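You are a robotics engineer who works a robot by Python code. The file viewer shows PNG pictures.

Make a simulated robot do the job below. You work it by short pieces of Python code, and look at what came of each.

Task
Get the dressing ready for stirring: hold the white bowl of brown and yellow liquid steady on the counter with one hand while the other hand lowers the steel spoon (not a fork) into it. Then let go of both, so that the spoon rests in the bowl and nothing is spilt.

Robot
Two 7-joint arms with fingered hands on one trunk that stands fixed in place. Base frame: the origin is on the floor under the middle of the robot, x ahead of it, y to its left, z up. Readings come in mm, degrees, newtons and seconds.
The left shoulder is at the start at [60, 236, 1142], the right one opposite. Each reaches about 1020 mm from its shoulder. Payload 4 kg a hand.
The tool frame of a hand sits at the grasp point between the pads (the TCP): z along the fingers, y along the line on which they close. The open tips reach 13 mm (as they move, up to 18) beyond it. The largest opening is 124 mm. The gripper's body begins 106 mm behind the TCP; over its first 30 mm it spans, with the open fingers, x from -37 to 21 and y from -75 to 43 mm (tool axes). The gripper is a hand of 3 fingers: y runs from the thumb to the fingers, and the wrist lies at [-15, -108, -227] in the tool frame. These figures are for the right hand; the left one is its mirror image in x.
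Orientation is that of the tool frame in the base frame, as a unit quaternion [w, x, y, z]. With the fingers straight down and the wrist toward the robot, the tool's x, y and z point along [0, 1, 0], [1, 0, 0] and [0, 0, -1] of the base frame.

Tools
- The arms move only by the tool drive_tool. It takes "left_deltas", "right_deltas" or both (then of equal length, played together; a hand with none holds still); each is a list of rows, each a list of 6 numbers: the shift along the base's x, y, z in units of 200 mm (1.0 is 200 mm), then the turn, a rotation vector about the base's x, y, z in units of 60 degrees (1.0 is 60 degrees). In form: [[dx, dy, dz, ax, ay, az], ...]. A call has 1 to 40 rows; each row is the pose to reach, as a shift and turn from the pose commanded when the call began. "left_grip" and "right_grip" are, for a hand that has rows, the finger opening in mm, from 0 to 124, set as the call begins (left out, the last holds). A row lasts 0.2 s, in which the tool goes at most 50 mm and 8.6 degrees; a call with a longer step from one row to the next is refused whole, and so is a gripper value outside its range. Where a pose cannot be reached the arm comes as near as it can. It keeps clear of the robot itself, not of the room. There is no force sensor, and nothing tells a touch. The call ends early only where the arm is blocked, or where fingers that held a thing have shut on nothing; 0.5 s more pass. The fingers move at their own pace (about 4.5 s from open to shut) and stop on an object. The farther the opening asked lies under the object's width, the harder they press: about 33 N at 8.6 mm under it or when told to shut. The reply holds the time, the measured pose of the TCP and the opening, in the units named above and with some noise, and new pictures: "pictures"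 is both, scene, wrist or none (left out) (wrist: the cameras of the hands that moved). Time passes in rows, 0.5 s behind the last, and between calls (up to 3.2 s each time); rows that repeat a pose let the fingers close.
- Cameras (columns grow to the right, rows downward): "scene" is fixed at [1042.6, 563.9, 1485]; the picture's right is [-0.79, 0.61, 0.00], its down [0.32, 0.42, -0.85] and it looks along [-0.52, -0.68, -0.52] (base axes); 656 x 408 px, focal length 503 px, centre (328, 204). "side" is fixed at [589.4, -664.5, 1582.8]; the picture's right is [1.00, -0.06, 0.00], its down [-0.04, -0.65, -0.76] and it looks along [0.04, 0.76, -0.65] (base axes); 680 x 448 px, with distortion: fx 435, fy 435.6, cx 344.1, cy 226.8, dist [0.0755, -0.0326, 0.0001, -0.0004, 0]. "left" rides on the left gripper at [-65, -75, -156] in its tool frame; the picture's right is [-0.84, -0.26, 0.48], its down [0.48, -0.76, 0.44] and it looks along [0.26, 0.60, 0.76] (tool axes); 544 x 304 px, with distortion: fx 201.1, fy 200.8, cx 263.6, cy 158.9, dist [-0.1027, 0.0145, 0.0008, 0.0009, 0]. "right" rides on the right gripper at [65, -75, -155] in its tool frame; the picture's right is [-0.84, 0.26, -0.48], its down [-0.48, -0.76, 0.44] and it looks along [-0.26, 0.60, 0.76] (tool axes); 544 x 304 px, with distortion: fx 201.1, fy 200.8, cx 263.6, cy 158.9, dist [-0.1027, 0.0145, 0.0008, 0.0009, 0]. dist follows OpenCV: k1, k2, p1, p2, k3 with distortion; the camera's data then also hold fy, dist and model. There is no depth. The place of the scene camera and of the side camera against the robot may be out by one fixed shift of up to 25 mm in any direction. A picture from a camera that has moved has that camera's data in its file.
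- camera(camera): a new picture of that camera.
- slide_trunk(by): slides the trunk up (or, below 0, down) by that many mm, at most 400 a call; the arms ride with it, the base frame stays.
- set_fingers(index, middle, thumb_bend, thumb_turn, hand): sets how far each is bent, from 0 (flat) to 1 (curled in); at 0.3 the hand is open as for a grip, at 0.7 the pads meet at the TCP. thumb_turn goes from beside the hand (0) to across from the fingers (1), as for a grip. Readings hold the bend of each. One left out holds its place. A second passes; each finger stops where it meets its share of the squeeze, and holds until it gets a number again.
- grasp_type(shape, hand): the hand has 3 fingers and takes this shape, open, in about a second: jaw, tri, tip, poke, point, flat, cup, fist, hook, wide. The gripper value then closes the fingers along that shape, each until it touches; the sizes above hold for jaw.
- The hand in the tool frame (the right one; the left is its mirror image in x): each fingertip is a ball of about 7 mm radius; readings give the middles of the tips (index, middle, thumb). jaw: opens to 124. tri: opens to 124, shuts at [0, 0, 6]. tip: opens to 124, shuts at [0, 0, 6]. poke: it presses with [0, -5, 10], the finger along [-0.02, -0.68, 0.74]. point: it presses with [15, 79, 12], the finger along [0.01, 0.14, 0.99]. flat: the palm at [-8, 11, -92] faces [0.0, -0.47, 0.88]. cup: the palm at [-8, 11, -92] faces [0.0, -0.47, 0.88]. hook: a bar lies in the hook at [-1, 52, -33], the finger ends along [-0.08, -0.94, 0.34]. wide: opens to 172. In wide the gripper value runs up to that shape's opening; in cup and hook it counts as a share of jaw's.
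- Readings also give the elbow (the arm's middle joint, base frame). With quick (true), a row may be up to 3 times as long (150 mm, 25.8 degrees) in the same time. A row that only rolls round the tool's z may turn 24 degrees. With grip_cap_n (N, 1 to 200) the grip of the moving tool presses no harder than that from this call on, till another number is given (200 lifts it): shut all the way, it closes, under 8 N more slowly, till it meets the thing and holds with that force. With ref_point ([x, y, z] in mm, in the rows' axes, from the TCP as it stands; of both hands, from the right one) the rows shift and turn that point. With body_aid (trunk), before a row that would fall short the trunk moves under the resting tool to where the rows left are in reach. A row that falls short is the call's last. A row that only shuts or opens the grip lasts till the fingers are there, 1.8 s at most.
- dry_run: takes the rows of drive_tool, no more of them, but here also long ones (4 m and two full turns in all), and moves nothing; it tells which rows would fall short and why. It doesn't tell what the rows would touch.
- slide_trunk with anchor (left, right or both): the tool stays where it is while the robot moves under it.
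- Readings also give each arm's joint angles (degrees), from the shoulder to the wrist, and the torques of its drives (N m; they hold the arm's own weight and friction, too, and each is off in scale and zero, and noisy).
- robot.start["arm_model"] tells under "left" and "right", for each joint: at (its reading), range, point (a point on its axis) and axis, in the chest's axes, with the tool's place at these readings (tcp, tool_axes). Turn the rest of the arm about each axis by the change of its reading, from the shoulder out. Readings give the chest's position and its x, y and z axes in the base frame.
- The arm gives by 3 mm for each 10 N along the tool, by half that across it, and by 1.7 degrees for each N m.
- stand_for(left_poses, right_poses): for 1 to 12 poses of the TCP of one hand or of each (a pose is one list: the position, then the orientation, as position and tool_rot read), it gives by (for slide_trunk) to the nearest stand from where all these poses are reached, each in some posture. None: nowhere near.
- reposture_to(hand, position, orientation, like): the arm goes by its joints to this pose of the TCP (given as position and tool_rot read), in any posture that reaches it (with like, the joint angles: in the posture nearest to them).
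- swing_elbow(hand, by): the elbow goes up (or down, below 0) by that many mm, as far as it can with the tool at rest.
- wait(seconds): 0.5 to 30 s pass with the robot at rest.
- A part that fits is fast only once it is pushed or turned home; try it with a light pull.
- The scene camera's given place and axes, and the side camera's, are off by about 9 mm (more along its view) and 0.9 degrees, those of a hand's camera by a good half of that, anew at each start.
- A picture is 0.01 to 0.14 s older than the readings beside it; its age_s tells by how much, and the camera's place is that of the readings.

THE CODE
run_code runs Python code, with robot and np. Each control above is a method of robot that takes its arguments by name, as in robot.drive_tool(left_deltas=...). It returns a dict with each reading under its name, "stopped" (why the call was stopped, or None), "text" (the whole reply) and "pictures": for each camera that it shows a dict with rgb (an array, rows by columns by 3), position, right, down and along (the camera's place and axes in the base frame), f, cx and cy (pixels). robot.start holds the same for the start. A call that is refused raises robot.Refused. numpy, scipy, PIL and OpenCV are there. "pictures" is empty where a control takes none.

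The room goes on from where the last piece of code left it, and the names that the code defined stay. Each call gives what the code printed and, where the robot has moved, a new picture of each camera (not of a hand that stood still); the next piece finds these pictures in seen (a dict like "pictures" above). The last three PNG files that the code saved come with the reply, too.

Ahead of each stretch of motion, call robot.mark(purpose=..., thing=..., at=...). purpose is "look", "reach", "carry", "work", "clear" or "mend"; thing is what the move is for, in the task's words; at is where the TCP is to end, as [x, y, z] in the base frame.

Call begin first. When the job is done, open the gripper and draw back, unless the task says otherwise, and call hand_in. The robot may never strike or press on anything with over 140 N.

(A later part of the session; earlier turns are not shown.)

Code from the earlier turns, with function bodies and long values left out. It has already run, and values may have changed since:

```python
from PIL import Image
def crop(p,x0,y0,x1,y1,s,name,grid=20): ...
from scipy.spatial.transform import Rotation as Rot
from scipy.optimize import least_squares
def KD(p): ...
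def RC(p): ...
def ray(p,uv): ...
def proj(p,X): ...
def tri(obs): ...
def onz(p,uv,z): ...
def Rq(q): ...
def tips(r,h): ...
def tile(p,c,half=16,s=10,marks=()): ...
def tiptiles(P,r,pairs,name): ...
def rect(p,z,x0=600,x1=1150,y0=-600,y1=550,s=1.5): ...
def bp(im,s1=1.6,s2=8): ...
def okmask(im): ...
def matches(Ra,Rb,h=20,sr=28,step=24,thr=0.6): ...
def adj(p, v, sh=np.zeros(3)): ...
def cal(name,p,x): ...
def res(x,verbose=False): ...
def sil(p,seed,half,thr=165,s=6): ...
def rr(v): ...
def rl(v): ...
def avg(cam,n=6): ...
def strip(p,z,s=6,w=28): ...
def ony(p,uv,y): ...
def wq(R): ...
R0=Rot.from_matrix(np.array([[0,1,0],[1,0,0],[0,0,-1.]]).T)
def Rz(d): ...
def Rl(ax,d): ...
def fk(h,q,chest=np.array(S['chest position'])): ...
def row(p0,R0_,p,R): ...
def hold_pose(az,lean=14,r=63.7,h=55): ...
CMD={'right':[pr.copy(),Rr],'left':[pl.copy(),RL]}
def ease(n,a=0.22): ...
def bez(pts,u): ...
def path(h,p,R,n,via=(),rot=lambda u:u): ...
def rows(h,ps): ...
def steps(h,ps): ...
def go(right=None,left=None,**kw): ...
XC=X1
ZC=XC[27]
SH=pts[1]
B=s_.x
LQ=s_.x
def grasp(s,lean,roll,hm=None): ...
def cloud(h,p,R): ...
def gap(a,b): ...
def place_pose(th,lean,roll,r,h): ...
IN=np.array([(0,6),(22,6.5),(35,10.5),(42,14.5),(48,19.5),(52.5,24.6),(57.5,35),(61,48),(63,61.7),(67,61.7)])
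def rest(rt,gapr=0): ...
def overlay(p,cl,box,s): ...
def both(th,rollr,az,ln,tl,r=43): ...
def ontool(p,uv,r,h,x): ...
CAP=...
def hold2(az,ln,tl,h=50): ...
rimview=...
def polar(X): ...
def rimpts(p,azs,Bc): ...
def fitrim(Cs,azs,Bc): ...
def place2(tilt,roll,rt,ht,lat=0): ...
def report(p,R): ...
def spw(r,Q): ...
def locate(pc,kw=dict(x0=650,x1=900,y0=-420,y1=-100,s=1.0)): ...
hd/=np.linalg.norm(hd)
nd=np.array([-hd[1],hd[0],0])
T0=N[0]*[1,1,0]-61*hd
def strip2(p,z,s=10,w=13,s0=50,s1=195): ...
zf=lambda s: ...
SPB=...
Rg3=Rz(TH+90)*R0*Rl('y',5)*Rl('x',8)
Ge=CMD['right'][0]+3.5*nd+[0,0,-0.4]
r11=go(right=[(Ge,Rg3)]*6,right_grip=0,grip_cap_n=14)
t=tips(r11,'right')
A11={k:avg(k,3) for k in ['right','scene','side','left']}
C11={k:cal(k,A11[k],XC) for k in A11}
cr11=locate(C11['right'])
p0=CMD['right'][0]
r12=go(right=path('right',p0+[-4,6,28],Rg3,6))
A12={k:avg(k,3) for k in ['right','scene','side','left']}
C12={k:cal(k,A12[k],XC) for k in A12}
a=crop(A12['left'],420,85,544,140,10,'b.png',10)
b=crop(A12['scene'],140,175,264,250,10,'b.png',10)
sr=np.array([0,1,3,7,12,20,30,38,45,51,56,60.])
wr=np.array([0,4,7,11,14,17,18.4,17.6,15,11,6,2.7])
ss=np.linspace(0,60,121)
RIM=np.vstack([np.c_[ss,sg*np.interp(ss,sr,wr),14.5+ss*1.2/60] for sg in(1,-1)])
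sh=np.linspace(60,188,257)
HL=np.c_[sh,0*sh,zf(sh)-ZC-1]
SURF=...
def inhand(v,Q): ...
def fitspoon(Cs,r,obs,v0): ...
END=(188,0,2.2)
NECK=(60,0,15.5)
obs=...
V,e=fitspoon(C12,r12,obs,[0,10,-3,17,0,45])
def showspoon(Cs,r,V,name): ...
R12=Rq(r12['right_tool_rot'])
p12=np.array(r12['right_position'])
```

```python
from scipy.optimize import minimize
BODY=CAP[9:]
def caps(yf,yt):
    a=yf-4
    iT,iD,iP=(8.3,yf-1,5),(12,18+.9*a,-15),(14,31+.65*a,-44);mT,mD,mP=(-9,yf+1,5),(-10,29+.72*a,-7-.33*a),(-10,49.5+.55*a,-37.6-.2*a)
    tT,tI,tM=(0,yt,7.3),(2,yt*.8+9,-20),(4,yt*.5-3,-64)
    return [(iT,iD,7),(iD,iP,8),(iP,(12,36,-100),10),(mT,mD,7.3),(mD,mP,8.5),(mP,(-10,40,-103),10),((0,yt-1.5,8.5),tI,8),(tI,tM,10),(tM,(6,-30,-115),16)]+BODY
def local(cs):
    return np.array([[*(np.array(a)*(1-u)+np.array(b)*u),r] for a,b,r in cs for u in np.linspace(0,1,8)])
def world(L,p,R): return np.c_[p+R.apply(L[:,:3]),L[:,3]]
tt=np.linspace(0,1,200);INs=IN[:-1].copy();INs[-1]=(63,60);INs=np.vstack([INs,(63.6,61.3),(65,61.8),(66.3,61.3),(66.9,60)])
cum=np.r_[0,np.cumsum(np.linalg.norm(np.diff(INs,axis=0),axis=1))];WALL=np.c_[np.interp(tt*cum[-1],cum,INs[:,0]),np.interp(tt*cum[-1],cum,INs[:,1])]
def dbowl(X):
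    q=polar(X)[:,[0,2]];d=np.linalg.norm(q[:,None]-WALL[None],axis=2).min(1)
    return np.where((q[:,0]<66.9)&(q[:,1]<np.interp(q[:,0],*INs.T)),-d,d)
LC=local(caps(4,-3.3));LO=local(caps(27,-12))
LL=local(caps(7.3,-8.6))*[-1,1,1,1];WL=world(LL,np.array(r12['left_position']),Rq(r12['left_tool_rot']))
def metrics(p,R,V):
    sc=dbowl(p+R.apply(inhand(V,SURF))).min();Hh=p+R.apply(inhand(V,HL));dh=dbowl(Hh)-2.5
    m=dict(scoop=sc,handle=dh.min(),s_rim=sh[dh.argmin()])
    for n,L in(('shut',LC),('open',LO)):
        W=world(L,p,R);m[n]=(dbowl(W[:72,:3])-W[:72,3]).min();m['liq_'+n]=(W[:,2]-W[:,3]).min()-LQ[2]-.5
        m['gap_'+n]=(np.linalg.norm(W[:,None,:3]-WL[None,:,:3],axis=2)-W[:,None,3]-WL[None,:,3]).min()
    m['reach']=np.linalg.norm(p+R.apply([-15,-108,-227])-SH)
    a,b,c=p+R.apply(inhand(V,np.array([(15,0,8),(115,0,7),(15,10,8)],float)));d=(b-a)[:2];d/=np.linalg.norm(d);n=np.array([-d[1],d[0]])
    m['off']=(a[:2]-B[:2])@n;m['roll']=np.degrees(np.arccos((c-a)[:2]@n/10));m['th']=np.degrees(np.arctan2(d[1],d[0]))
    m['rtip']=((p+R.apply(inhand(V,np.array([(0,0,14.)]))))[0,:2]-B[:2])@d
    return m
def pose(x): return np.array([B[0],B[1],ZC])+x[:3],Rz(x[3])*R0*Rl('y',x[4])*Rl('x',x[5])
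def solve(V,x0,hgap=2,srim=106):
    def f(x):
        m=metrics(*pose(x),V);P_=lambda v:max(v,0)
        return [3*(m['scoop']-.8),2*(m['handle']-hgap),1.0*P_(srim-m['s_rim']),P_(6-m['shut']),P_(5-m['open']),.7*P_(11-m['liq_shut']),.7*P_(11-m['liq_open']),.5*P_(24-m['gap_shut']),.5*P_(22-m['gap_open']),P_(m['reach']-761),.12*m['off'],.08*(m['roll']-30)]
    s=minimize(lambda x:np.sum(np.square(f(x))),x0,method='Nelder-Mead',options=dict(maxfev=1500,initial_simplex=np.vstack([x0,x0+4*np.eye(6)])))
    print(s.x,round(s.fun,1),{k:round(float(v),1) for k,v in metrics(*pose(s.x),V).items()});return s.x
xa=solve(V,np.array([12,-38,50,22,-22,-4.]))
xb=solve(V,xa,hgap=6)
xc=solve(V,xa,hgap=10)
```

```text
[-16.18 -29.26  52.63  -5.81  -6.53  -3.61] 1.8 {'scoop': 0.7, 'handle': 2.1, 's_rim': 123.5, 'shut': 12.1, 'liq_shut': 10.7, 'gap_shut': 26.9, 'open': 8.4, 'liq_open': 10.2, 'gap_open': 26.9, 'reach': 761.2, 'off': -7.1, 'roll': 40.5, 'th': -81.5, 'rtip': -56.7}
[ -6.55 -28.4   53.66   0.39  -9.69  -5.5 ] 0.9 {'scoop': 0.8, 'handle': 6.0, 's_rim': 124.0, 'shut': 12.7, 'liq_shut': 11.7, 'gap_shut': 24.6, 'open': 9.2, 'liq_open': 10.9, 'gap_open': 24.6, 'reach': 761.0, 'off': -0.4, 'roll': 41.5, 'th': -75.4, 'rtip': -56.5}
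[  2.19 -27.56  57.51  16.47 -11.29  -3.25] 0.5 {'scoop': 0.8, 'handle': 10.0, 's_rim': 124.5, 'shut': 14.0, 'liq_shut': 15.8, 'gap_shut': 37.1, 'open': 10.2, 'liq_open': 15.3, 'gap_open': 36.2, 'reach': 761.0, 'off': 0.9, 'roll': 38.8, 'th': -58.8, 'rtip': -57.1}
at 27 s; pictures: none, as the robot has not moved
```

```python
def solve(V,x0,hgap=2,rtip=-44,reach=761):
    def f(x):
        m=metrics(*pose(x),V);P_=lambda v:max(v,0)
        return [3*(m['scoop']-.8),2*(m['handle']-hgap),1.0*(m['rtip']-rtip),P_(6-m['shut']),P_(5-m['open']),.7*P_(11-m['liq_shut']),.7*P_(11-m['liq_open']),.5*P_(26-m['gap_shut']),.5*P_(24-m['gap_open']),P_(m['reach']-reach),.2*m['off'],.08*(m['roll']-30),.02*(m['th']+55)]
    s=minimize(lambda x:np.sum(np.square(f(x))),x0,method='Nelder-Mead',options=dict(maxfev=1200,initial_simplex=np.vstack([x0,x0+4*np.eye(6)])))
    print(s.x,round(s.fun,1),{k:round(float(v),1) for k,v in metrics(*pose(s.x),V).items()});return s.x
SOL={}
for rt in (-47,-42,-36):
    for hg in (3,8):
        SOL[rt,hg]=solve(V,np.array([8,-38,52,18,-22,-3.]),hg,rt)
```

```text
[  8.99 -37.63  50.53  32.59 -17.46  -0.44] 8.6 {'scoop': 0.9, 'handle': 3.5, 's_rim': 118.5, 'shut': 6.1, 'liq_shut': 9.2, 'gap_shut': 34.9, 'open': 4.0, 'liq_open': 9.2, 'gap_open': 36.8, 'reach': 761.1, 'off': -8.6, 'roll': 34.2, 'th': -41.7, 'rtip': -47.6}
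[ 11.59 -31.86  52.54  29.37 -20.22  -2.25] 0.3 {'scoop': 0.8, 'handle': 8.0, 's_rim': 118.5, 'shut': 8.7, 'liq_shut': 11.2, 'gap_shut': 31.8, 'open': 4.9, 'liq_open': 10.9, 'gap_open': 34.0, 'reach': 761.0, 'off': -0.9, 'roll': 35.3, 'th': -44.7, 'rtip': -47.0}
[ 14.45 -36.38  50.17  35.97 -19.9   -0.83] 22.0 {'scoop': 0.8, 'handle': 3.8, 's_rim': 116.0, 'shut': 5.1, 'liq_shut': 9.0, 'gap_shut': 32.5, 'open': 2.2, 'liq_open': 8.8, 'gap_open': 34.1, 'reach': 761.1, 'off': -6.2, 'roll': 33.9, 'th': -38.0, 'rtip': -44.2}
[  4.43 -37.89  52.33  19.17 -22.    -4.19] 4.4 {'scoop': 0.8, 'handle': 8.2, 's_rim': 115.5, 'shut': 6.7, 'liq_shut': 11.0, 'gap_shut': 30.1, 'open': 3.6, 'liq_open': 10.4, 'gap_open': 30.1, 'reach': 757.9, 'off': -4.7, 'roll': 36.7, 'th': -54.9, 'rtip': -43.0}
[ 10.94 -38.95  50.03  25.19 -22.05  -2.48] 63.8 {'scoop': 0.6, 'handle': 4.3, 's_rim': 114.0, 'shut': 3.5, 'liq_shut': 8.8, 'gap_shut': 34.4, 'open': -0.2, 'liq_open': 8.5, 'gap_open': 34.5, 'reach': 761.1, 'off': -4.0, 'roll': 34.9, 'th': -48.7, 'rtip': -40.1}
[  9.78 -38.55  52.18  22.5  -23.83  -6.85] 26.5 {'scoop': 0.7, 'handle': 8.7, 's_rim': 113.0, 'shut': 4.8, 'liq_shut': 10.8, 'gap_shut': 31.0, 'open': 1.3, 'liq_open': 9.8, 'gap_open': 31.1, 'reach': 747.6, 'off': -2.9, 'roll': 38.9, 'th': -51.7, 'rtip': -38.8}
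at 27 s; pictures: none, as the robot has not moved
```

```python
Pp,Rp=pose(SOL[-47,8])
hv=np.array([np.cos(np.radians(-58)),np.sin(np.radians(-58)),0])
Rh=Rp*Rl('x',-3);PHv=Pp+[0,0,75]+30*hv
p0=CMD['right'][0]
ps=path('right',PHv,Rh,24,via=[p0+[-8,50,85],[810,-70,1045]],rot=lambda u:(lambda x:x*x*(3-2*x)*.5+x*.5)(np.clip((u-.04)/.92,0,1)))
print(steps('right',ps))
for p,R in ps[::2]+ps[-1:]:
    W=p+R.apply(inhand(V,np.vstack([SURF,HL])));Wc=world(LC,p,R)
    print(p.round(),round(np.linalg.norm(p+R.apply([-15,-108,-227])-SH)),'low',round(W[:,2].min()-ZC),'bowl',round(dbowl(W).min()),'end',(W[-1]-[0,0,ZC]).round(),'left',round((np.linalg.norm(W[:,None]-WL[None,:,:3],axis=2)-WL[None,:,3]).min()),gap(Wc,WL))
d=robot.dry_run(right_deltas=rows('right',ps+[(Pp,Rp)]));print(d['text'])
if d['text'].startswith('every row'):
    robot.mark(purpose='carry',thing='steel spoon',at=Pp.round().tolist())
    r13=go(right=ps)
    A13={k:avg(k,3) for k in ['right','scene','side','left']};C13={k:cal(k,A13[k],XC) for k in A13}
    showspoon(C13,r13,V,'a.png')
    _=crop(A13['right'],155,130,365,260,6,'c.png',10)
```

```text
(np.float64(29.501671102466798), np.float64(7.044431143587501))
[ 735. -306.  954.] 756 low 35 bowl 311 end [ 789. -216.   44.] left 384 (422, 5, 0)
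[ 735. -299.  964.] 755 low 45 bowl 304 end [ 789. -209.   54.] left 377 (415, 5, 0)
[ 736. -282.  981.] 746 low 61 bowl 290 end [ 798. -197.   74.] left 365 (397, 5, 0)
[ 743. -252. 1000.] 731 low 77 bowl 272 end [ 818. -178.   98.] left 349 (367, 5, 0)
[ 754. -215. 1015.] 713 low 87 bowl 254 end [ 842. -158.  119.] left 334 (330, 5, 1)
[ 770. -172. 1026.] 694 low 93 bowl 238 end [ 866. -136.  138.] left 319 (289, 5, 1)
[ 788. -124. 1033.] 679 low 96 bowl 215 end [ 888. -112.  154.] left 278 (249, 5, 1)
[ 809.  -73. 1038.] 675 low 96 bowl 152 end [906. -84. 166.] left 213 (211, 5, 1)
[ 831.  -20. 1040.] 686 low 95 bowl 88 end [921. -51. 174.] left 145 (164, 2, 2)
[ 854.   34. 1040.] 713 low 93 bowl 37 end [936. -11. 178.] left 81 (124, 2, 2)
[ 871.   76. 1039.] 741 low 91 bowl 37 end [947.  23. 179.] left 42 (100, 2, 5)
[ 880.   96. 1038.] 757 low 90 bowl 49 end [956.  43. 178.] left 30 (87, 1, 5)
[ 881.   99. 1038.] 759 low 90 bowl 51 end [957.  45. 178.] left 28 (86, 1, 5)
every row is in reach
right fingertips at the last pose, as now bent (base frame): [[865.0, 130.0, 956.0], [875.0, 117.0, 962.0], [864.0, 119.0, 957.0]]
right err [ 0.11 -0.3  -1.26] [-0.19  0.28  0.15]
t: 32.5
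left_position: [799.7, 185.9, 959.8]
left_tool_rot: [0.344, 0.794, 0.499, -0.046]
left_width: 1.7
left_shape: jaw
left_bend: [0.7, 0.69, 0.69, 1.0]
left_fingertips: [[-8.2, 7.2, 5.0], [8.8, 7.8, 4.7], [0.0, -8.6, 7.6]]
left_joint angles: [48.9, 68.5, 60.7, 87.4, -8.0, 8.0, -51.6]
left_joint torques: [-6.4, -22.3, 13.11, -0.52, 0.32, -0.1, 0.06]
left_elbow: [334.0, 525.4, 1173.3]
right_position: [881.4, 98.4, 1036.8]
right_tool_rot: [0.173, 0.488, 0.854, -0.052]
right_width: 0.0
right_shape: jaw
right_bend: [0.71, 0.71, 0.7, 1.0]
right_fingertips: [[7.3, 2.8, 4.8], [-8.8, 4.0, 4.7], [-0.3, -4.7, 6.0]]
right_joint angles: [-33.7, 75.5, -25.3, 34.7, -11.6, 36.7, -3.7]
right_joint torques: [-9.14, -29.6, -1.75, -10.55, -0.21, -0.68, 0.09]
right_elbow: [395.8, -67.6, 1272.9]
right joints allow a turn about the tool's z of: [40.0, -10.0]
trunk travel left (down, up): [-505.0, 85.0]
chest position: [3.2, 0.4, 1142.7]
chest axes: [[1.0, 0.0, -0.0029], [0.0, 1.0, -0.0015], [0.0029, 0.0015, 1.0]]
at 33 s; pictures: scene, right, side, a.png, c.png
```

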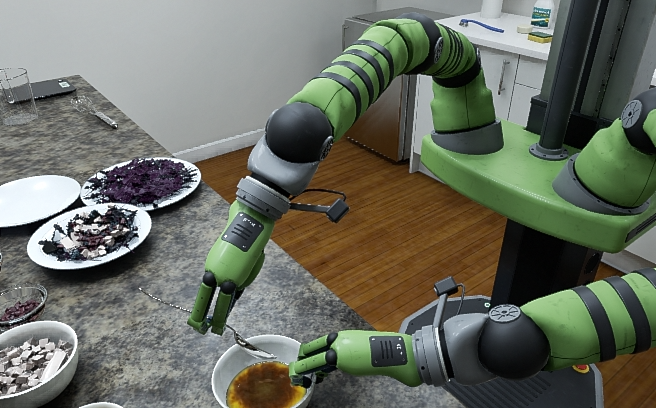

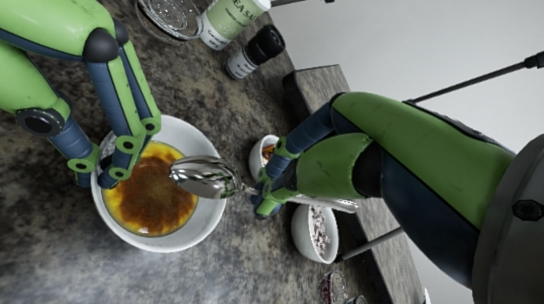

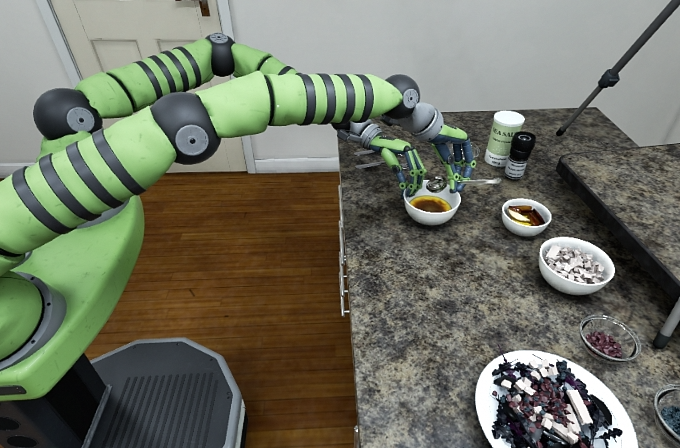

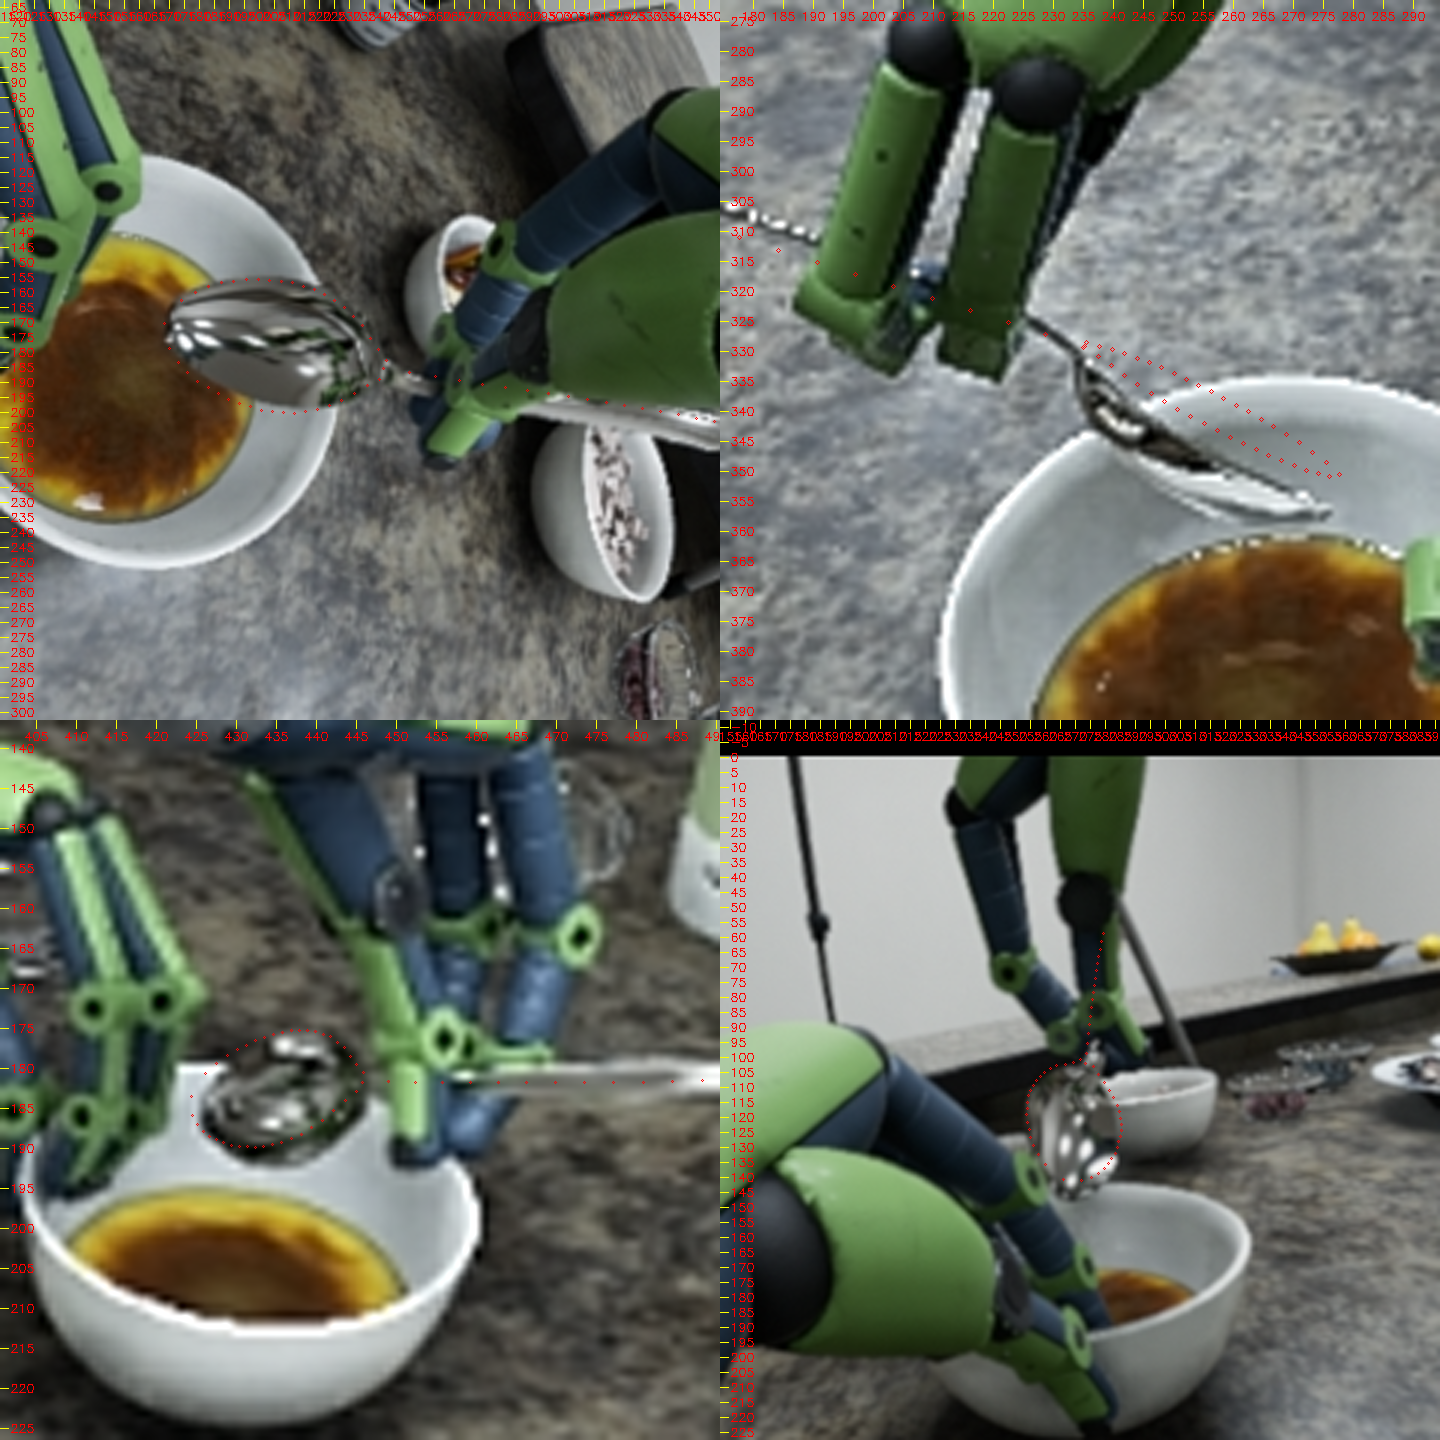

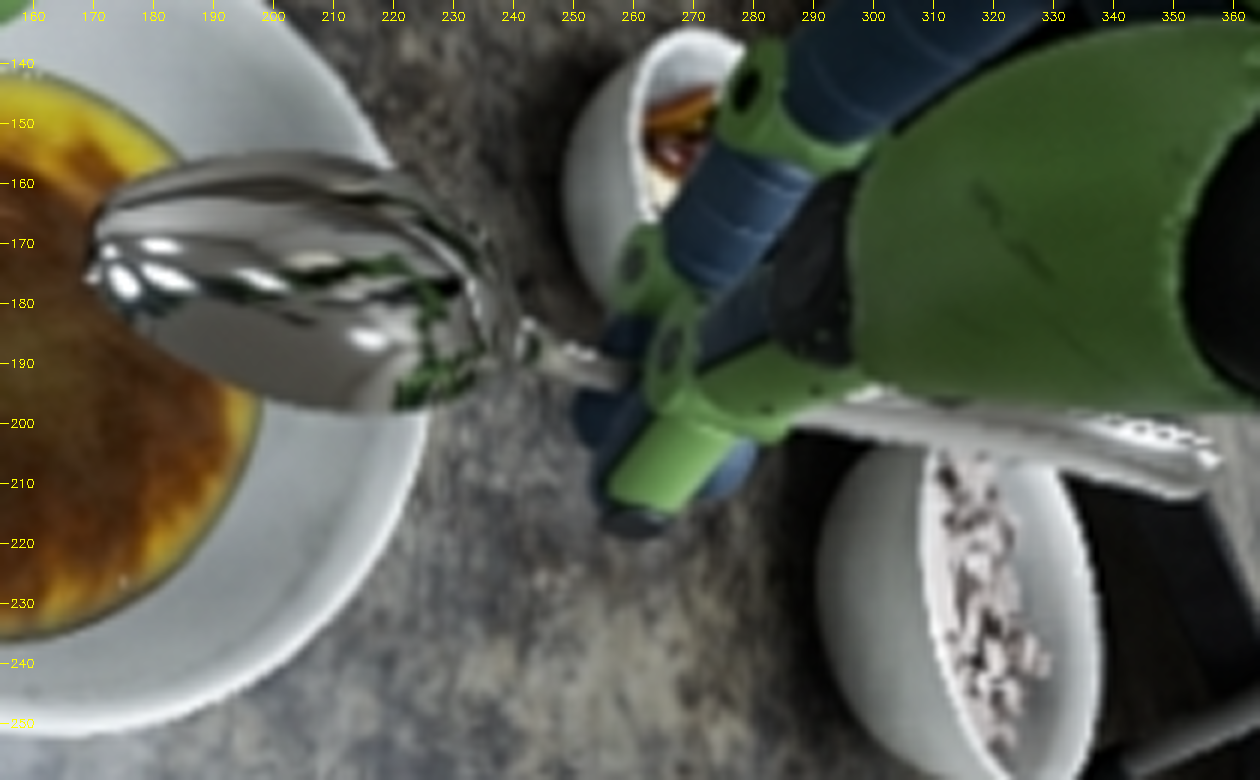

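```python
_=crop(A13['scene'],125,275,295,370,8,'a.png',10)
a=crop(A13['side'],415,165,515,205,10,'b.png',10);b=crop(A13['left'],220,80,320,160,10,'b.png',10)
Image.fromarray(np.vstack([a,b])).save('b.png')
azs={'side':np.arange(-15,10,4),'scene':np.arange(-150,-20,4),'left':np.arange(-70,-35,4),'right':np.r_[np.arange(-130,-15,4),np.arange(25,65,4)]}
f13=fitrim(C13,azs,B);print(f13,B)
for k in ('scene','right'):
    u=rimpts(C13[k],azs[k],B);s_=least_squares(lambda v:np.linalg.norm(onz(C13[k],u,v[2])[:,:2]-v[:2],axis=1)-66.9,B[:3],loss='soft_l1',f_scale=.3);print(k,s_.x)
rimview(C13,'c.png')
```

```text
(array([850.32, 155.85, 969.39,  -2.66,   2.39,  68.68]), np.float64(2.3553053443318057)) [853.8  156.   972.28  66.9 ]
scene [849.62 148.42 965.33]
right [852.91 153.3  972.16]
at 33 s; pictures: a.png, b.png, c.png
```

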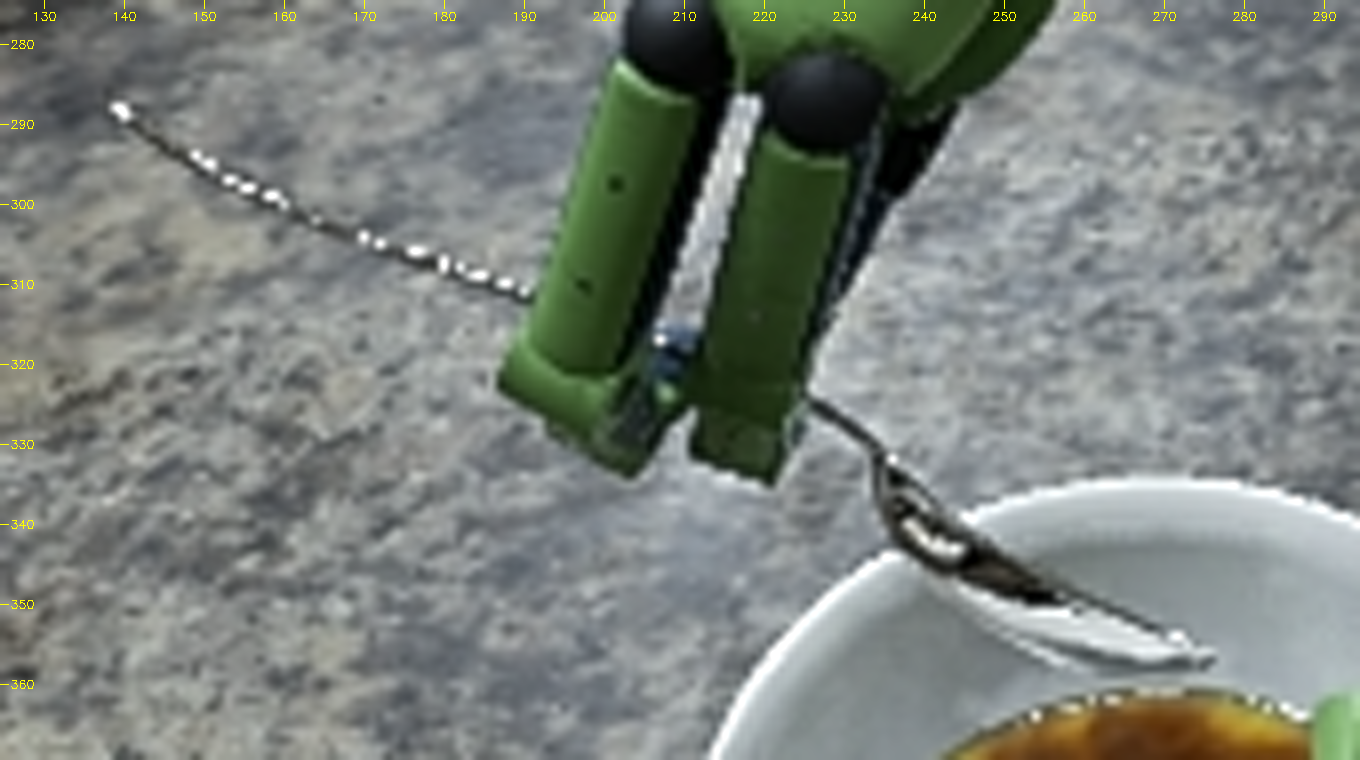

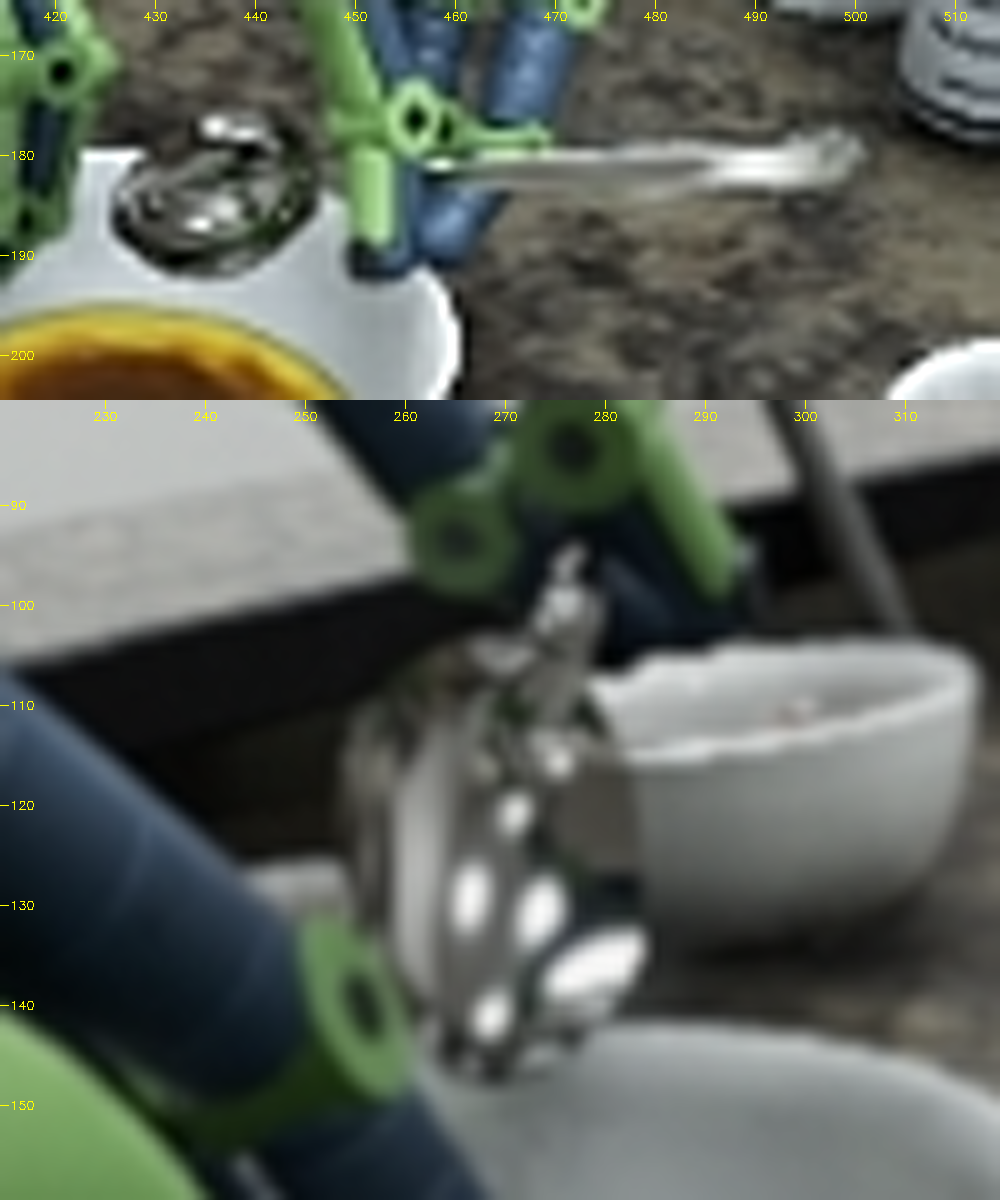

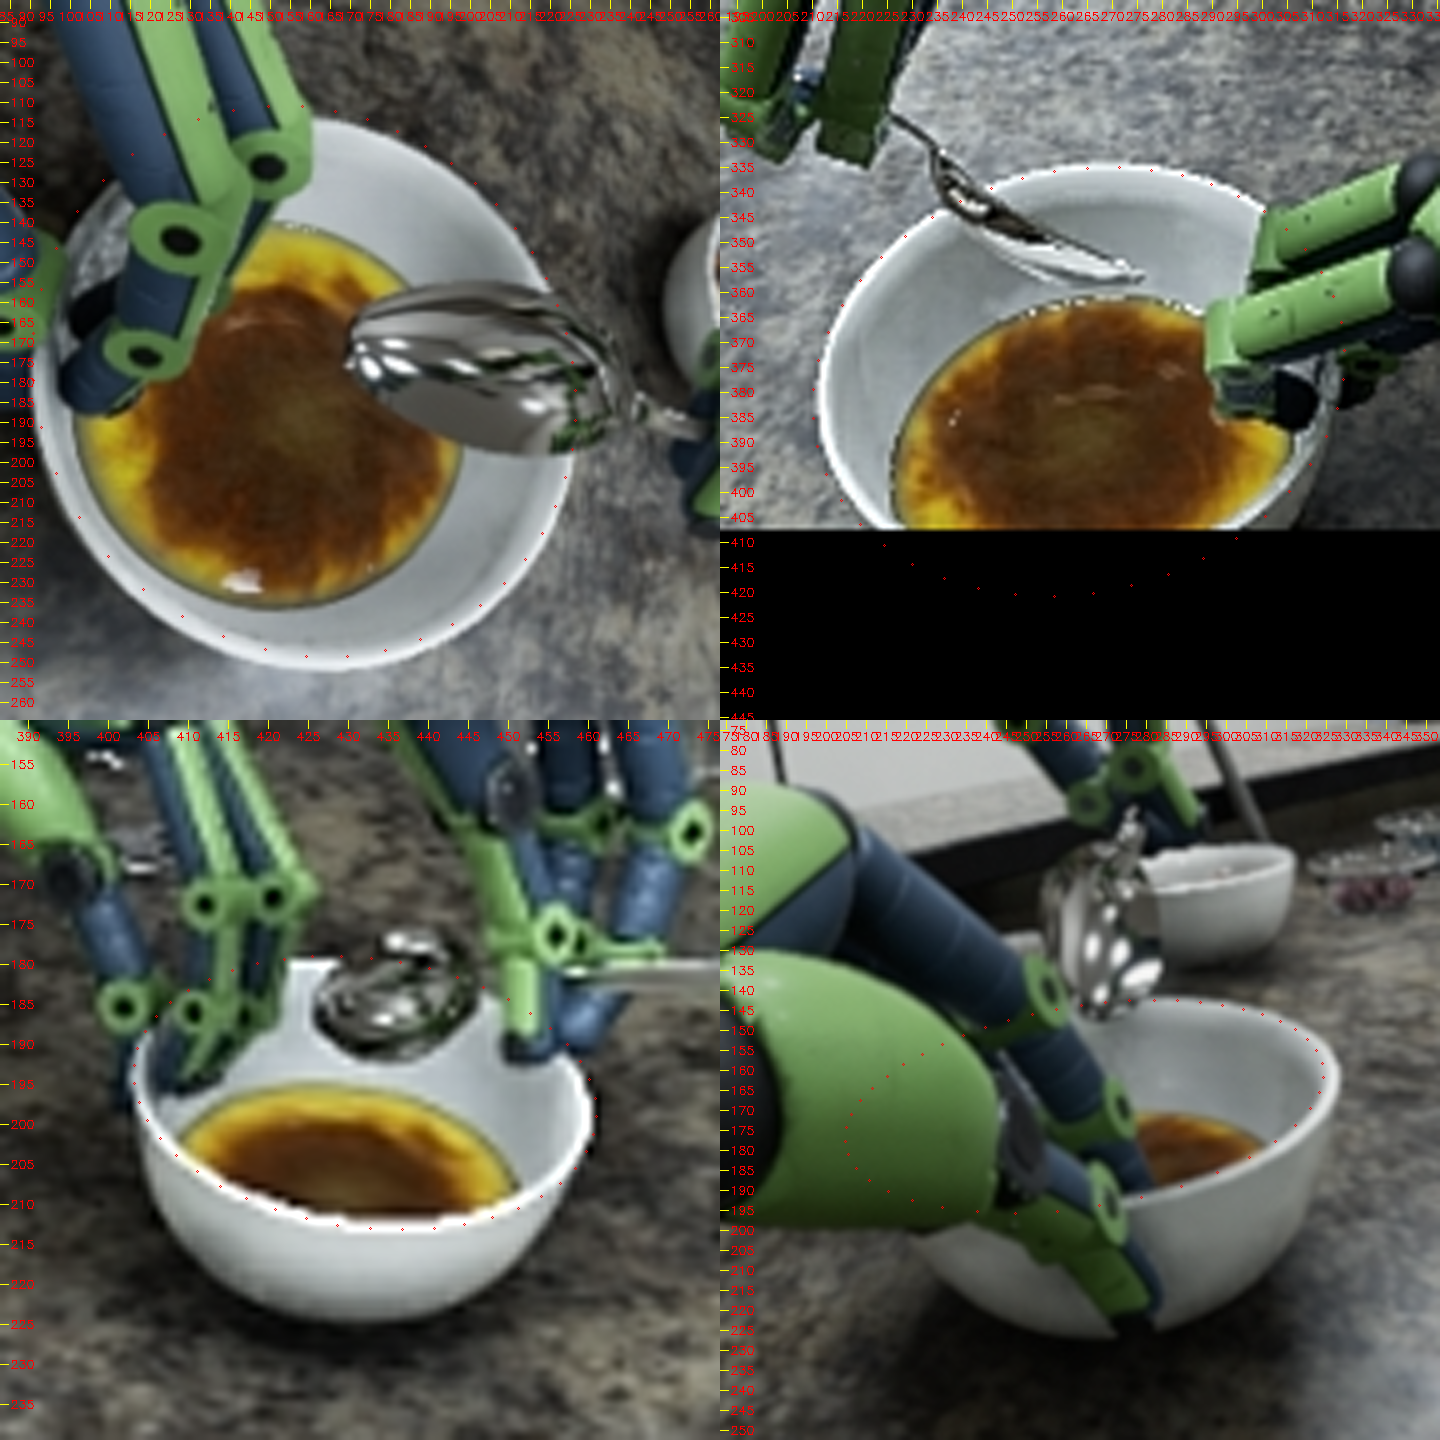

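```python
B[:2]=[853.1,154.2];LQ[:2]=B[:2]
zt=11.0
rimz=lambda s: zt+(15.3-zt)*s/60
RIM=np.vstack([np.c_[ss,sg*np.interp(ss,sr,wr),rimz(ss)] for sg in(1,-1)])
dep=lambda s: np.interp(s,[0,5,12,22,35,45,53,58,60],[0,3,6.5,9.5,11,10,7,3,1])
SURF=np.array([(s,np.interp(s,sr,wr)*np.sin(a),rimz(s)-.7-dep(s)*np.cos(a)**1.5) for s in np.linspace(0,60,21) for a in np.linspace(-1.57,1.57,15)])
TIP=(0,0,zt)
obs=[('right',END,(358,208)),('scene',END,(138,287)),('side',END,(501,180)),('right',NECK,(241.5,186.3)),('scene',NECK,(234.5,330.7)),('left',NECK,(275.5,103)),('scene',TIP,(276.3,356.8)),('left',TIP,(268.5,147.7)),('right',TIP,(168.7,171.5)),
('right','rim',[(173,162.5),(182,157.3),(200,154.5),(215,156.3),(228,163),(235,171),(232,194.5),(222,197.8),(210,198),(195,195.3),(180,186)]),
('side','rim',[(425.7,186),(427.5,181),(438,175.5),(443,176.5),(446,185),(441,190.3),(435,192),(429,190.3)]),
('left','rim',[(253.5,118),(255,111),(260,105.5),(267,103),(281,111),(283.7,120),(284.3,130),(282,139),(275,145.5),(255,130)]),
('scene','rim',[(245,338.7),(255,345.5),(265,351.5)]),
('scene','h',[(150,295.3),(160,300),(170,304),(180,307.5),(190,311.3),(227,325)]),('side','h',[(465,181.5),(480,181.3),(490,181.3)])]
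V2,e=fitspoon(C13,r13,obs,V);print(V,V2,e)
showspoon(C13,r13,V2,'a.png')
for rt,hg in [(-47,8),(-47,5),(-44,7)]:
    SOL[rt,hg]=solve(V2,SOL[-47,8]+[0,0,0,0,2,0],hg,rt,762)
```

```text
[ 3.53 10.18 -6.89 14.11 -8.39 38.59] [  3.23   8.64  -7.03  11.42 -10.79  40.74] 1.37688324857784
[  7.43 -33.62  52.61  23.91 -16.92  -1.9 ] 0.7 {'scoop': 0.8, 'handle': 8.0, 's_rim': 118.0, 'shut': 8.3, 'liq_shut': 11.2, 'gap_shut': 38.0, 'open': 4.8, 'liq_open': 10.9, 'gap_open': 37.8, 'reach': 762.0, 'off': -2.1, 'roll': 38.8, 'th': -53.4, 'rtip': -47.1}
[  3.9  -37.86  51.51  25.53 -15.45  -0.2 ] 4.6 {'scoop': 0.8, 'handle': 5.3, 's_rim': 117.0, 'shut': 7.0, 'liq_shut': 10.1, 'gap_shut': 39.9, 'open': 4.4, 'liq_open': 10.1, 'gap_open': 42.2, 'reach': 762.0, 'off': -8.4, 'roll': 37.4, 'th': -51.6, 'rtip': -47.3}
[  4.99 -37.38  52.14  22.45 -17.99  -1.39] 2.9 {'scoop': 0.8, 'handle': 7.1, 's_rim': 116.0, 'shut': 7.1, 'liq_shut': 10.8, 'gap_shut': 38.2, 'open': 4.1, 'liq_open': 10.6, 'gap_open': 38.1, 'reach': 762.0, 'off': -5.5, 'roll': 38.0, 'th': -54.6, 'rtip': -44.6}
at 33 s; pictures: a.png
```

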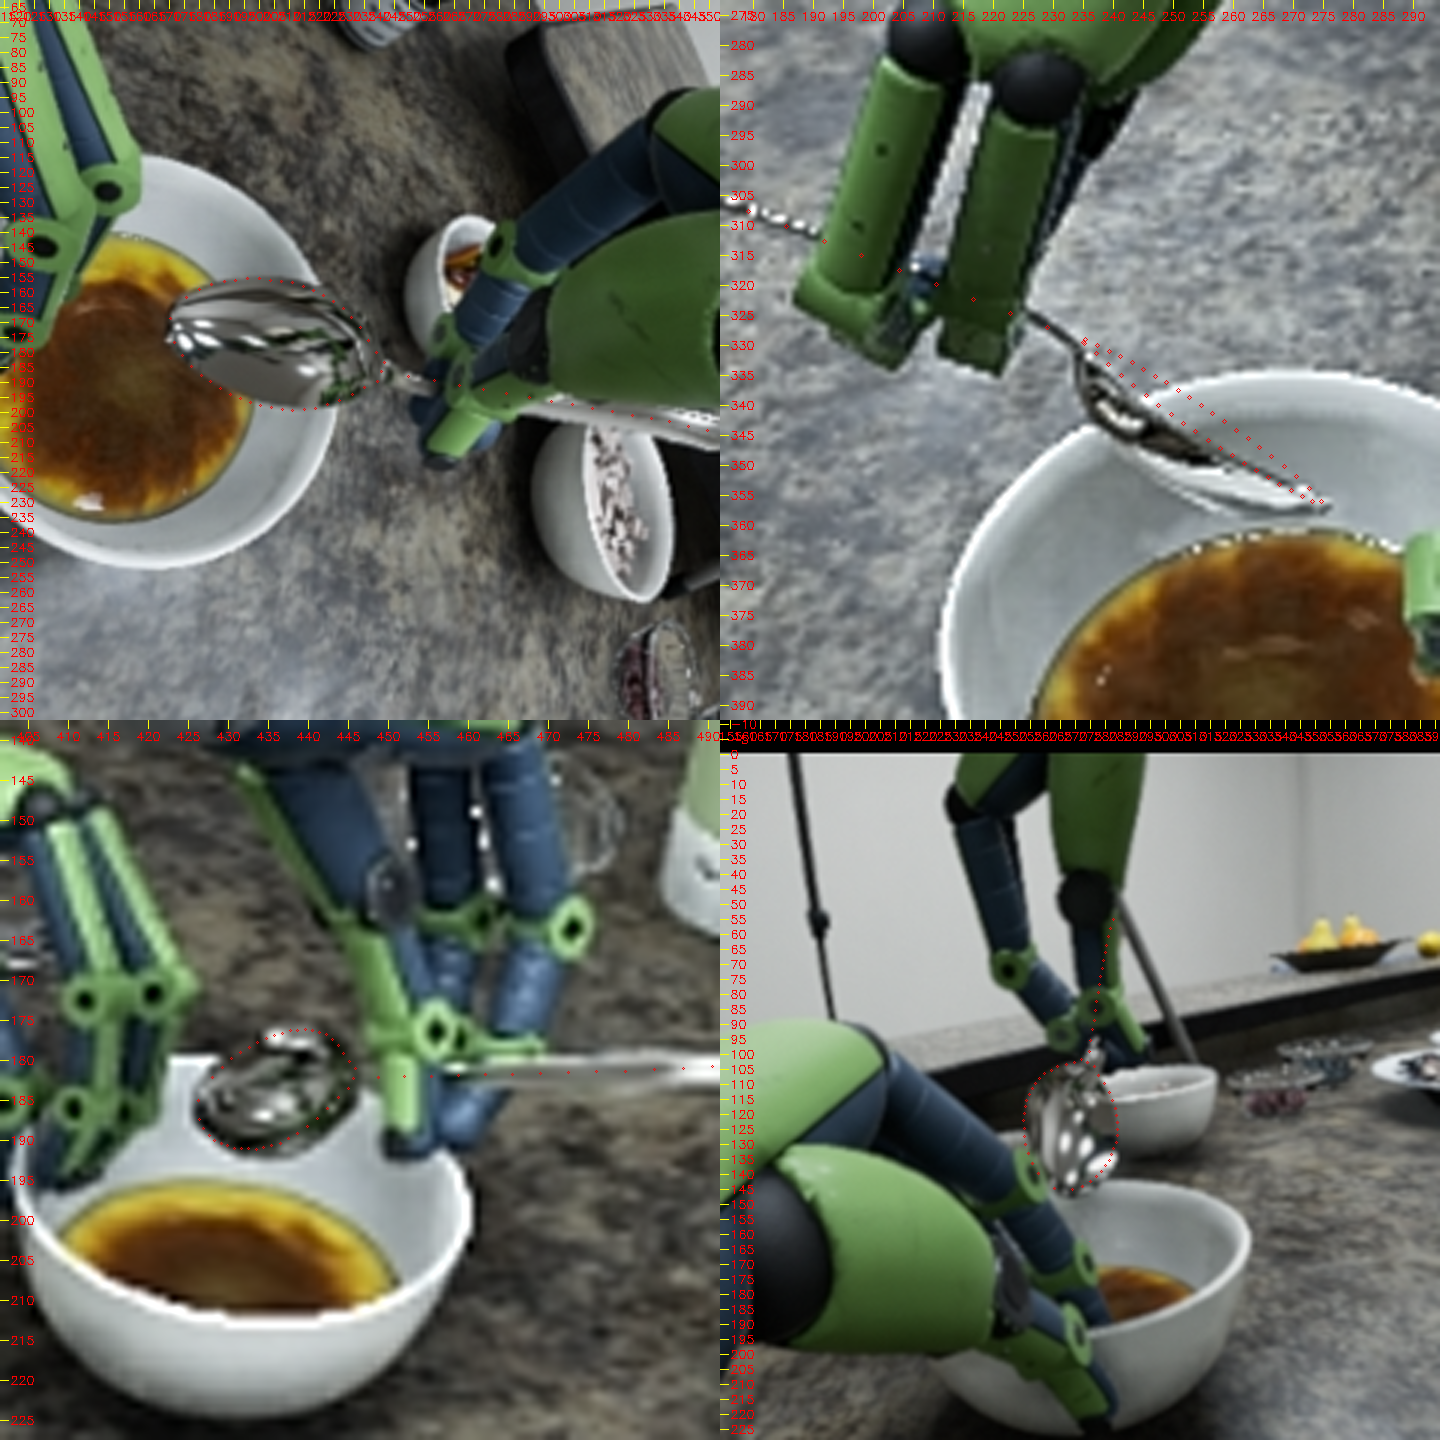

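```python
XF=np.array([6.5,-35.5,52.3,25,-17.3,-2.2]);Pp,Rp=pose(XF);print({k:round(float(v),1) for k,v in metrics(Pp,Rp,V2).items()})
WL=world(LL,np.array(r13['left_position']),Rq(r13['left_tool_rot']))
def clr(p,R,L=LC,V=V2):
    W=p+R.apply(inhand(V,np.vstack([SURF,HL])));Wc=world(L,p,R)
    return np.array([dbowl(W).min(),(dbowl(Wc[:72,:3])-Wc[:72,3]).min(),(np.linalg.norm(W[:,None]-WL[None,:,:3],axis=2)-WL[None,:,3]).min(),gap(Wc,WL)[0],np.linalg.norm(p+R.apply([-15,-108,-227])-SH)])
for off in ([0,0,40],[2,-6,40],[5,-12,40],[-5,-8,40]):
    ps=path('right',Pp,Rp,12,via=[Pp+off]);M=np.array([clr(*q) for q in ps]);print(off);print(M.T.round(1))
```

```text
{'scoop': 0.5, 'handle': 7.8, 's_rim': 117.5, 'shut': 8.4, 'liq_shut': 10.9, 'gap_shut': 37.6, 'open': 5.3, 'liq_open': 10.5, 'gap_open': 38.8, 'reach': 758.0, 'off': -4.6, 'roll': 39.1, 'th': -52.3, 'rtip': -46.2}
[0, 0, 40]
[[ 50.1  48.8  41.4  34.4  28.8  24.1  19.5  15.1  10.4   5.2   1.7   0.5]
 [ 48.   43.8  37.4  30.9  25.   19.9  16.1  13.   10.5   9.7   8.8   8.4]
 [ 25.1  20.9  14.6   8.3   2.7   0.6   1.8   4.4   8.5  13.1  16.3  17.3]
 [ 84.   79.   72.   65.   58.   52.   47.   43.   40.   38.   37.   37. ]
 [758.4 757.6 756.6 755.7 755.2 755.  755.1 755.5 756.2 757.1 757.8 758. ]]
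[2, -6, 40]
[[ 50.   48.3  42.8  36.4  31.2  26.7  22.   17.2  11.8   5.8   1.9   0.5]
 [ 48.   43.8  37.1  30.2  23.7  18.   13.7  11.    8.7   8.8   8.6   8.4]
 [ 25.3  21.8  16.4  10.8   5.7   3.6   4.1   5.7   9.1  13.4  16.3  17.3]
 [ 84.   80.   74.   67.   61.   55.   50.   45.   42.   39.   37.   37. ]
 [758.4 757.5 756.3 755.4 754.8 754.5 754.6 755.1 755.9 757.  757.7 758. ]]
[5, -12, 40]
[[ 49.8  47.7  44.3  38.7  34.   29.7  24.8  19.4  13.3   6.5   2.    0.5]
 [ 48.   43.8  36.9  29.6  22.6  16.3  11.4   9.1   6.8   7.8   8.4   8.4]
 [ 25.6  22.8  18.3  13.4   8.8   6.8   6.9   7.7  10.1  13.7  16.4  17.3]
 [ 84.   81.   76.   70.   63.   58.   53.   48.   44.   40.   38.   37. ]
 [758.4 757.5 756.3 755.4 754.8 754.5 754.6 755.1 755.9 756.9 757.7 758. ]]
[-5, -8, 40]
[[ 49.9  47.8  41.4  34.5  29.   24.5  20.   15.6  10.8   5.4   1.8   0.5]
 [ 48.   43.8  37.1  30.2  23.6  17.8  13.3  11.2   8.8   8.8   8.8   8.4]
 [ 25.3  21.8  16.5  11.    6.2   3.9   2.8   4.1   7.5  12.6  16.1  17.3]
 [ 84.   80.   73.   66.   60.   53.   48.   44.   41.   38.   37.   37. ]
 [758.1 756.4 754.2 752.5 751.4 751.  751.2 752.2 753.8 755.9 757.5 758. ]]
at 33 s; pictures: none, as the robot has not moved
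```

```python
def turned(x,dth,droll=0):
    y=x.copy();y[:3]=Rz(dth).apply(x[:3]);y[3]+=dth;y[5]+=droll;return y
for dth,dr in [(-12,-1.5),(-20,-3.5)]:
    x=turned(XF,dth,dr);Pp,Rp=pose(x);print(x,{k:round(float(v),1) for k,v in metrics(Pp,Rp,V2).items()})
    for off in ([4,-4,40],[8,-6,40],[8,-10,44]):
        ps=path('right',Pp,Rp,12,via=[Pp+off],rot=lambda u:u*1.6);M=np.array([clr(*q) for q in ps]);print(off,steps('right',ps));print(M.T.round(1))
```

```text
[ -1.02 -36.08  52.3   13.   -17.3   -3.7 ] {'scoop': 0.5, 'handle': 8.2, 's_rim': 117.0, 'shut': 8.7, 'liq_shut': 10.7, 'gap_shut': 32.9, 'open': 5.8, 'liq_open': 10.2, 'gap_open': 32.7, 'reach': 760.0, 'off': -4.5, 'roll': 40.6, 'th': -64.6, 'rtip': -46.1}
[4, -4, 40] (np.float64(9.302306252428464), np.float64(2.936416422130076))
[[ 50.2  49.4  42.9  36.5  31.3  26.9  22.6  17.8  12.2   6.    1.9   0.5]
 [ 48.   43.8  37.2  30.6  24.5  19.2  15.3  11.5   9.2   9.1   8.9   8.7]
 [ 25.1  20.9  14.4   7.9   4.    3.9   8.2  11.7  15.4  19.7  22.2  23. ]
 [ 84.   80.   74.   68.   63.   58.   52.   46.   41.   36.   34.   33. ]
 [758.5 758.2 758.1 758.7 760.  761.9 764.4 763.3 761.7 760.6 760.1 760. ]]
[8, -6, 40] (np.float64(9.032892653374642), np.float64(2.936416422130076))
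[[ 50.2  49.3  44.   38.1  33.2  28.8  24.3  19.2  13.2   6.5   2.    0.5]
 [ 48.   43.8  37.1  30.3  23.9  18.4  14.4  10.6   8.5   8.7   8.8   8.7]
 [ 25.2  21.4  15.3   9.3   5.7   6.    9.9  13.1  16.4  20.1  22.4  23. ]
 [ 84.   80.   75.   70.   65.   60.   52.   45.   40.   36.   34.   33. ]
 [758.6 758.6 758.9 759.8 761.2 763.1 765.6 764.3 762.5 761.  760.2 760. ]]
[8, -10, 44] (np.float64(9.322274017543673), np.float64(2.936416422130076))
[[ 50.2  49.2  45.3  39.7  35.   30.8  26.4  21.2  14.7   7.2   2.2   0.5]
 [ 48.2  44.4  38.1  31.5  25.   19.   14.2  10.7   7.8   8.2   8.7   8.7]
 [ 25.4  22.1  16.7  11.1   6.9   6.2   8.9  12.2  15.9  19.9  22.3  23. ]
 [ 84.   81.   76.   72.   67.   62.   54.   47.   42.   37.   34.   33. ]
 [758.6 758.4 758.5 759.2 760.5 762.4 764.8 763.6 762.  760.7 760.2 760. ]]
[ -6.03 -35.58  52.3    5.   -17.3   -5.7 ] {'scoop': 0.5, 'handle': 8.9, 's_rim': 117.0, 'shut': 8.9, 'liq_shut': 10.6, 'gap_shut': 20.7, 'open': 6.2, 'liq_open': 9.8, 'gap_open': 20.7, 'reach': 761.2, 'off': -4.5, 'roll': 42.8, 'th': -73.0, 'rtip': -45.9}
[4, -4, 40] (np.float64(9.734995676720631), np.float64(4.170741906866612))
[[ 50.3  49.4  42.6  36.   30.9  26.6  22.5  17.8  12.3   6.    1.8   0.5]
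 [ 48.   43.8  37.3  30.8  24.9  19.8  15.9  12.    9.6   9.3   9.    8.9]
 [ 24.9  20.4  13.3   6.9   4.    7.3  13.1  16.1  18.7  22.   24.5  25.4]
 [ 84.   80.   74.   68.   64.   53.   41.   34.   29.   24.   22.   21. ]
 [758.3 757.4 756.9 757.4 759.1 761.8 765.5 764.5 762.9 761.8 761.3 761.2]]
[8, -6, 40] (np.float64(9.436285439154787), np.float64(4.170741906866612))
[[ 50.3  49.7  43.7  37.6  32.6  28.3  23.9  19.   13.1   6.4   1.9   0.5]
 [ 48.   43.8  37.2  30.5  24.3  19.1  15.2  11.2   8.9   9.    9.    8.9]
 [ 25.1  20.9  14.3   8.5   6.    8.9  14.6  17.5  19.7  22.5  24.6  25.4]
 [ 84.   80.   75.   70.   64.   52.   41.   34.   29.   24.   22.   21. ]
 [758.4 757.8 757.7 758.5 760.3 763.  766.7 765.5 763.6 762.1 761.4 761.2]]
[8, -10, 44] (np.float64(9.39423088484386), np.float64(4.170741906866612))
[[ 50.3  49.6  45.   39.3  34.6  30.4  26.2  21.1  14.6   7.2   2.2   0.5]
 [ 48.2  44.4  38.2  31.6  25.4  19.5  14.9  11.2   8.2   8.5   8.8   8.9]
 [ 25.2  21.6  15.6  10.1   6.9   8.3  13.7  16.7  19.3  22.2  24.6  25.4]
 [ 84.   81.   76.   72.   66.   55.   43.   36.   30.   25.   22.   21. ]
 [758.4 757.7 757.3 757.9 759.6 762.2 765.9 764.8 763.1 761.8 761.3 761.2]]
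at 33 s; pictures: none, as the robot has not moved
```

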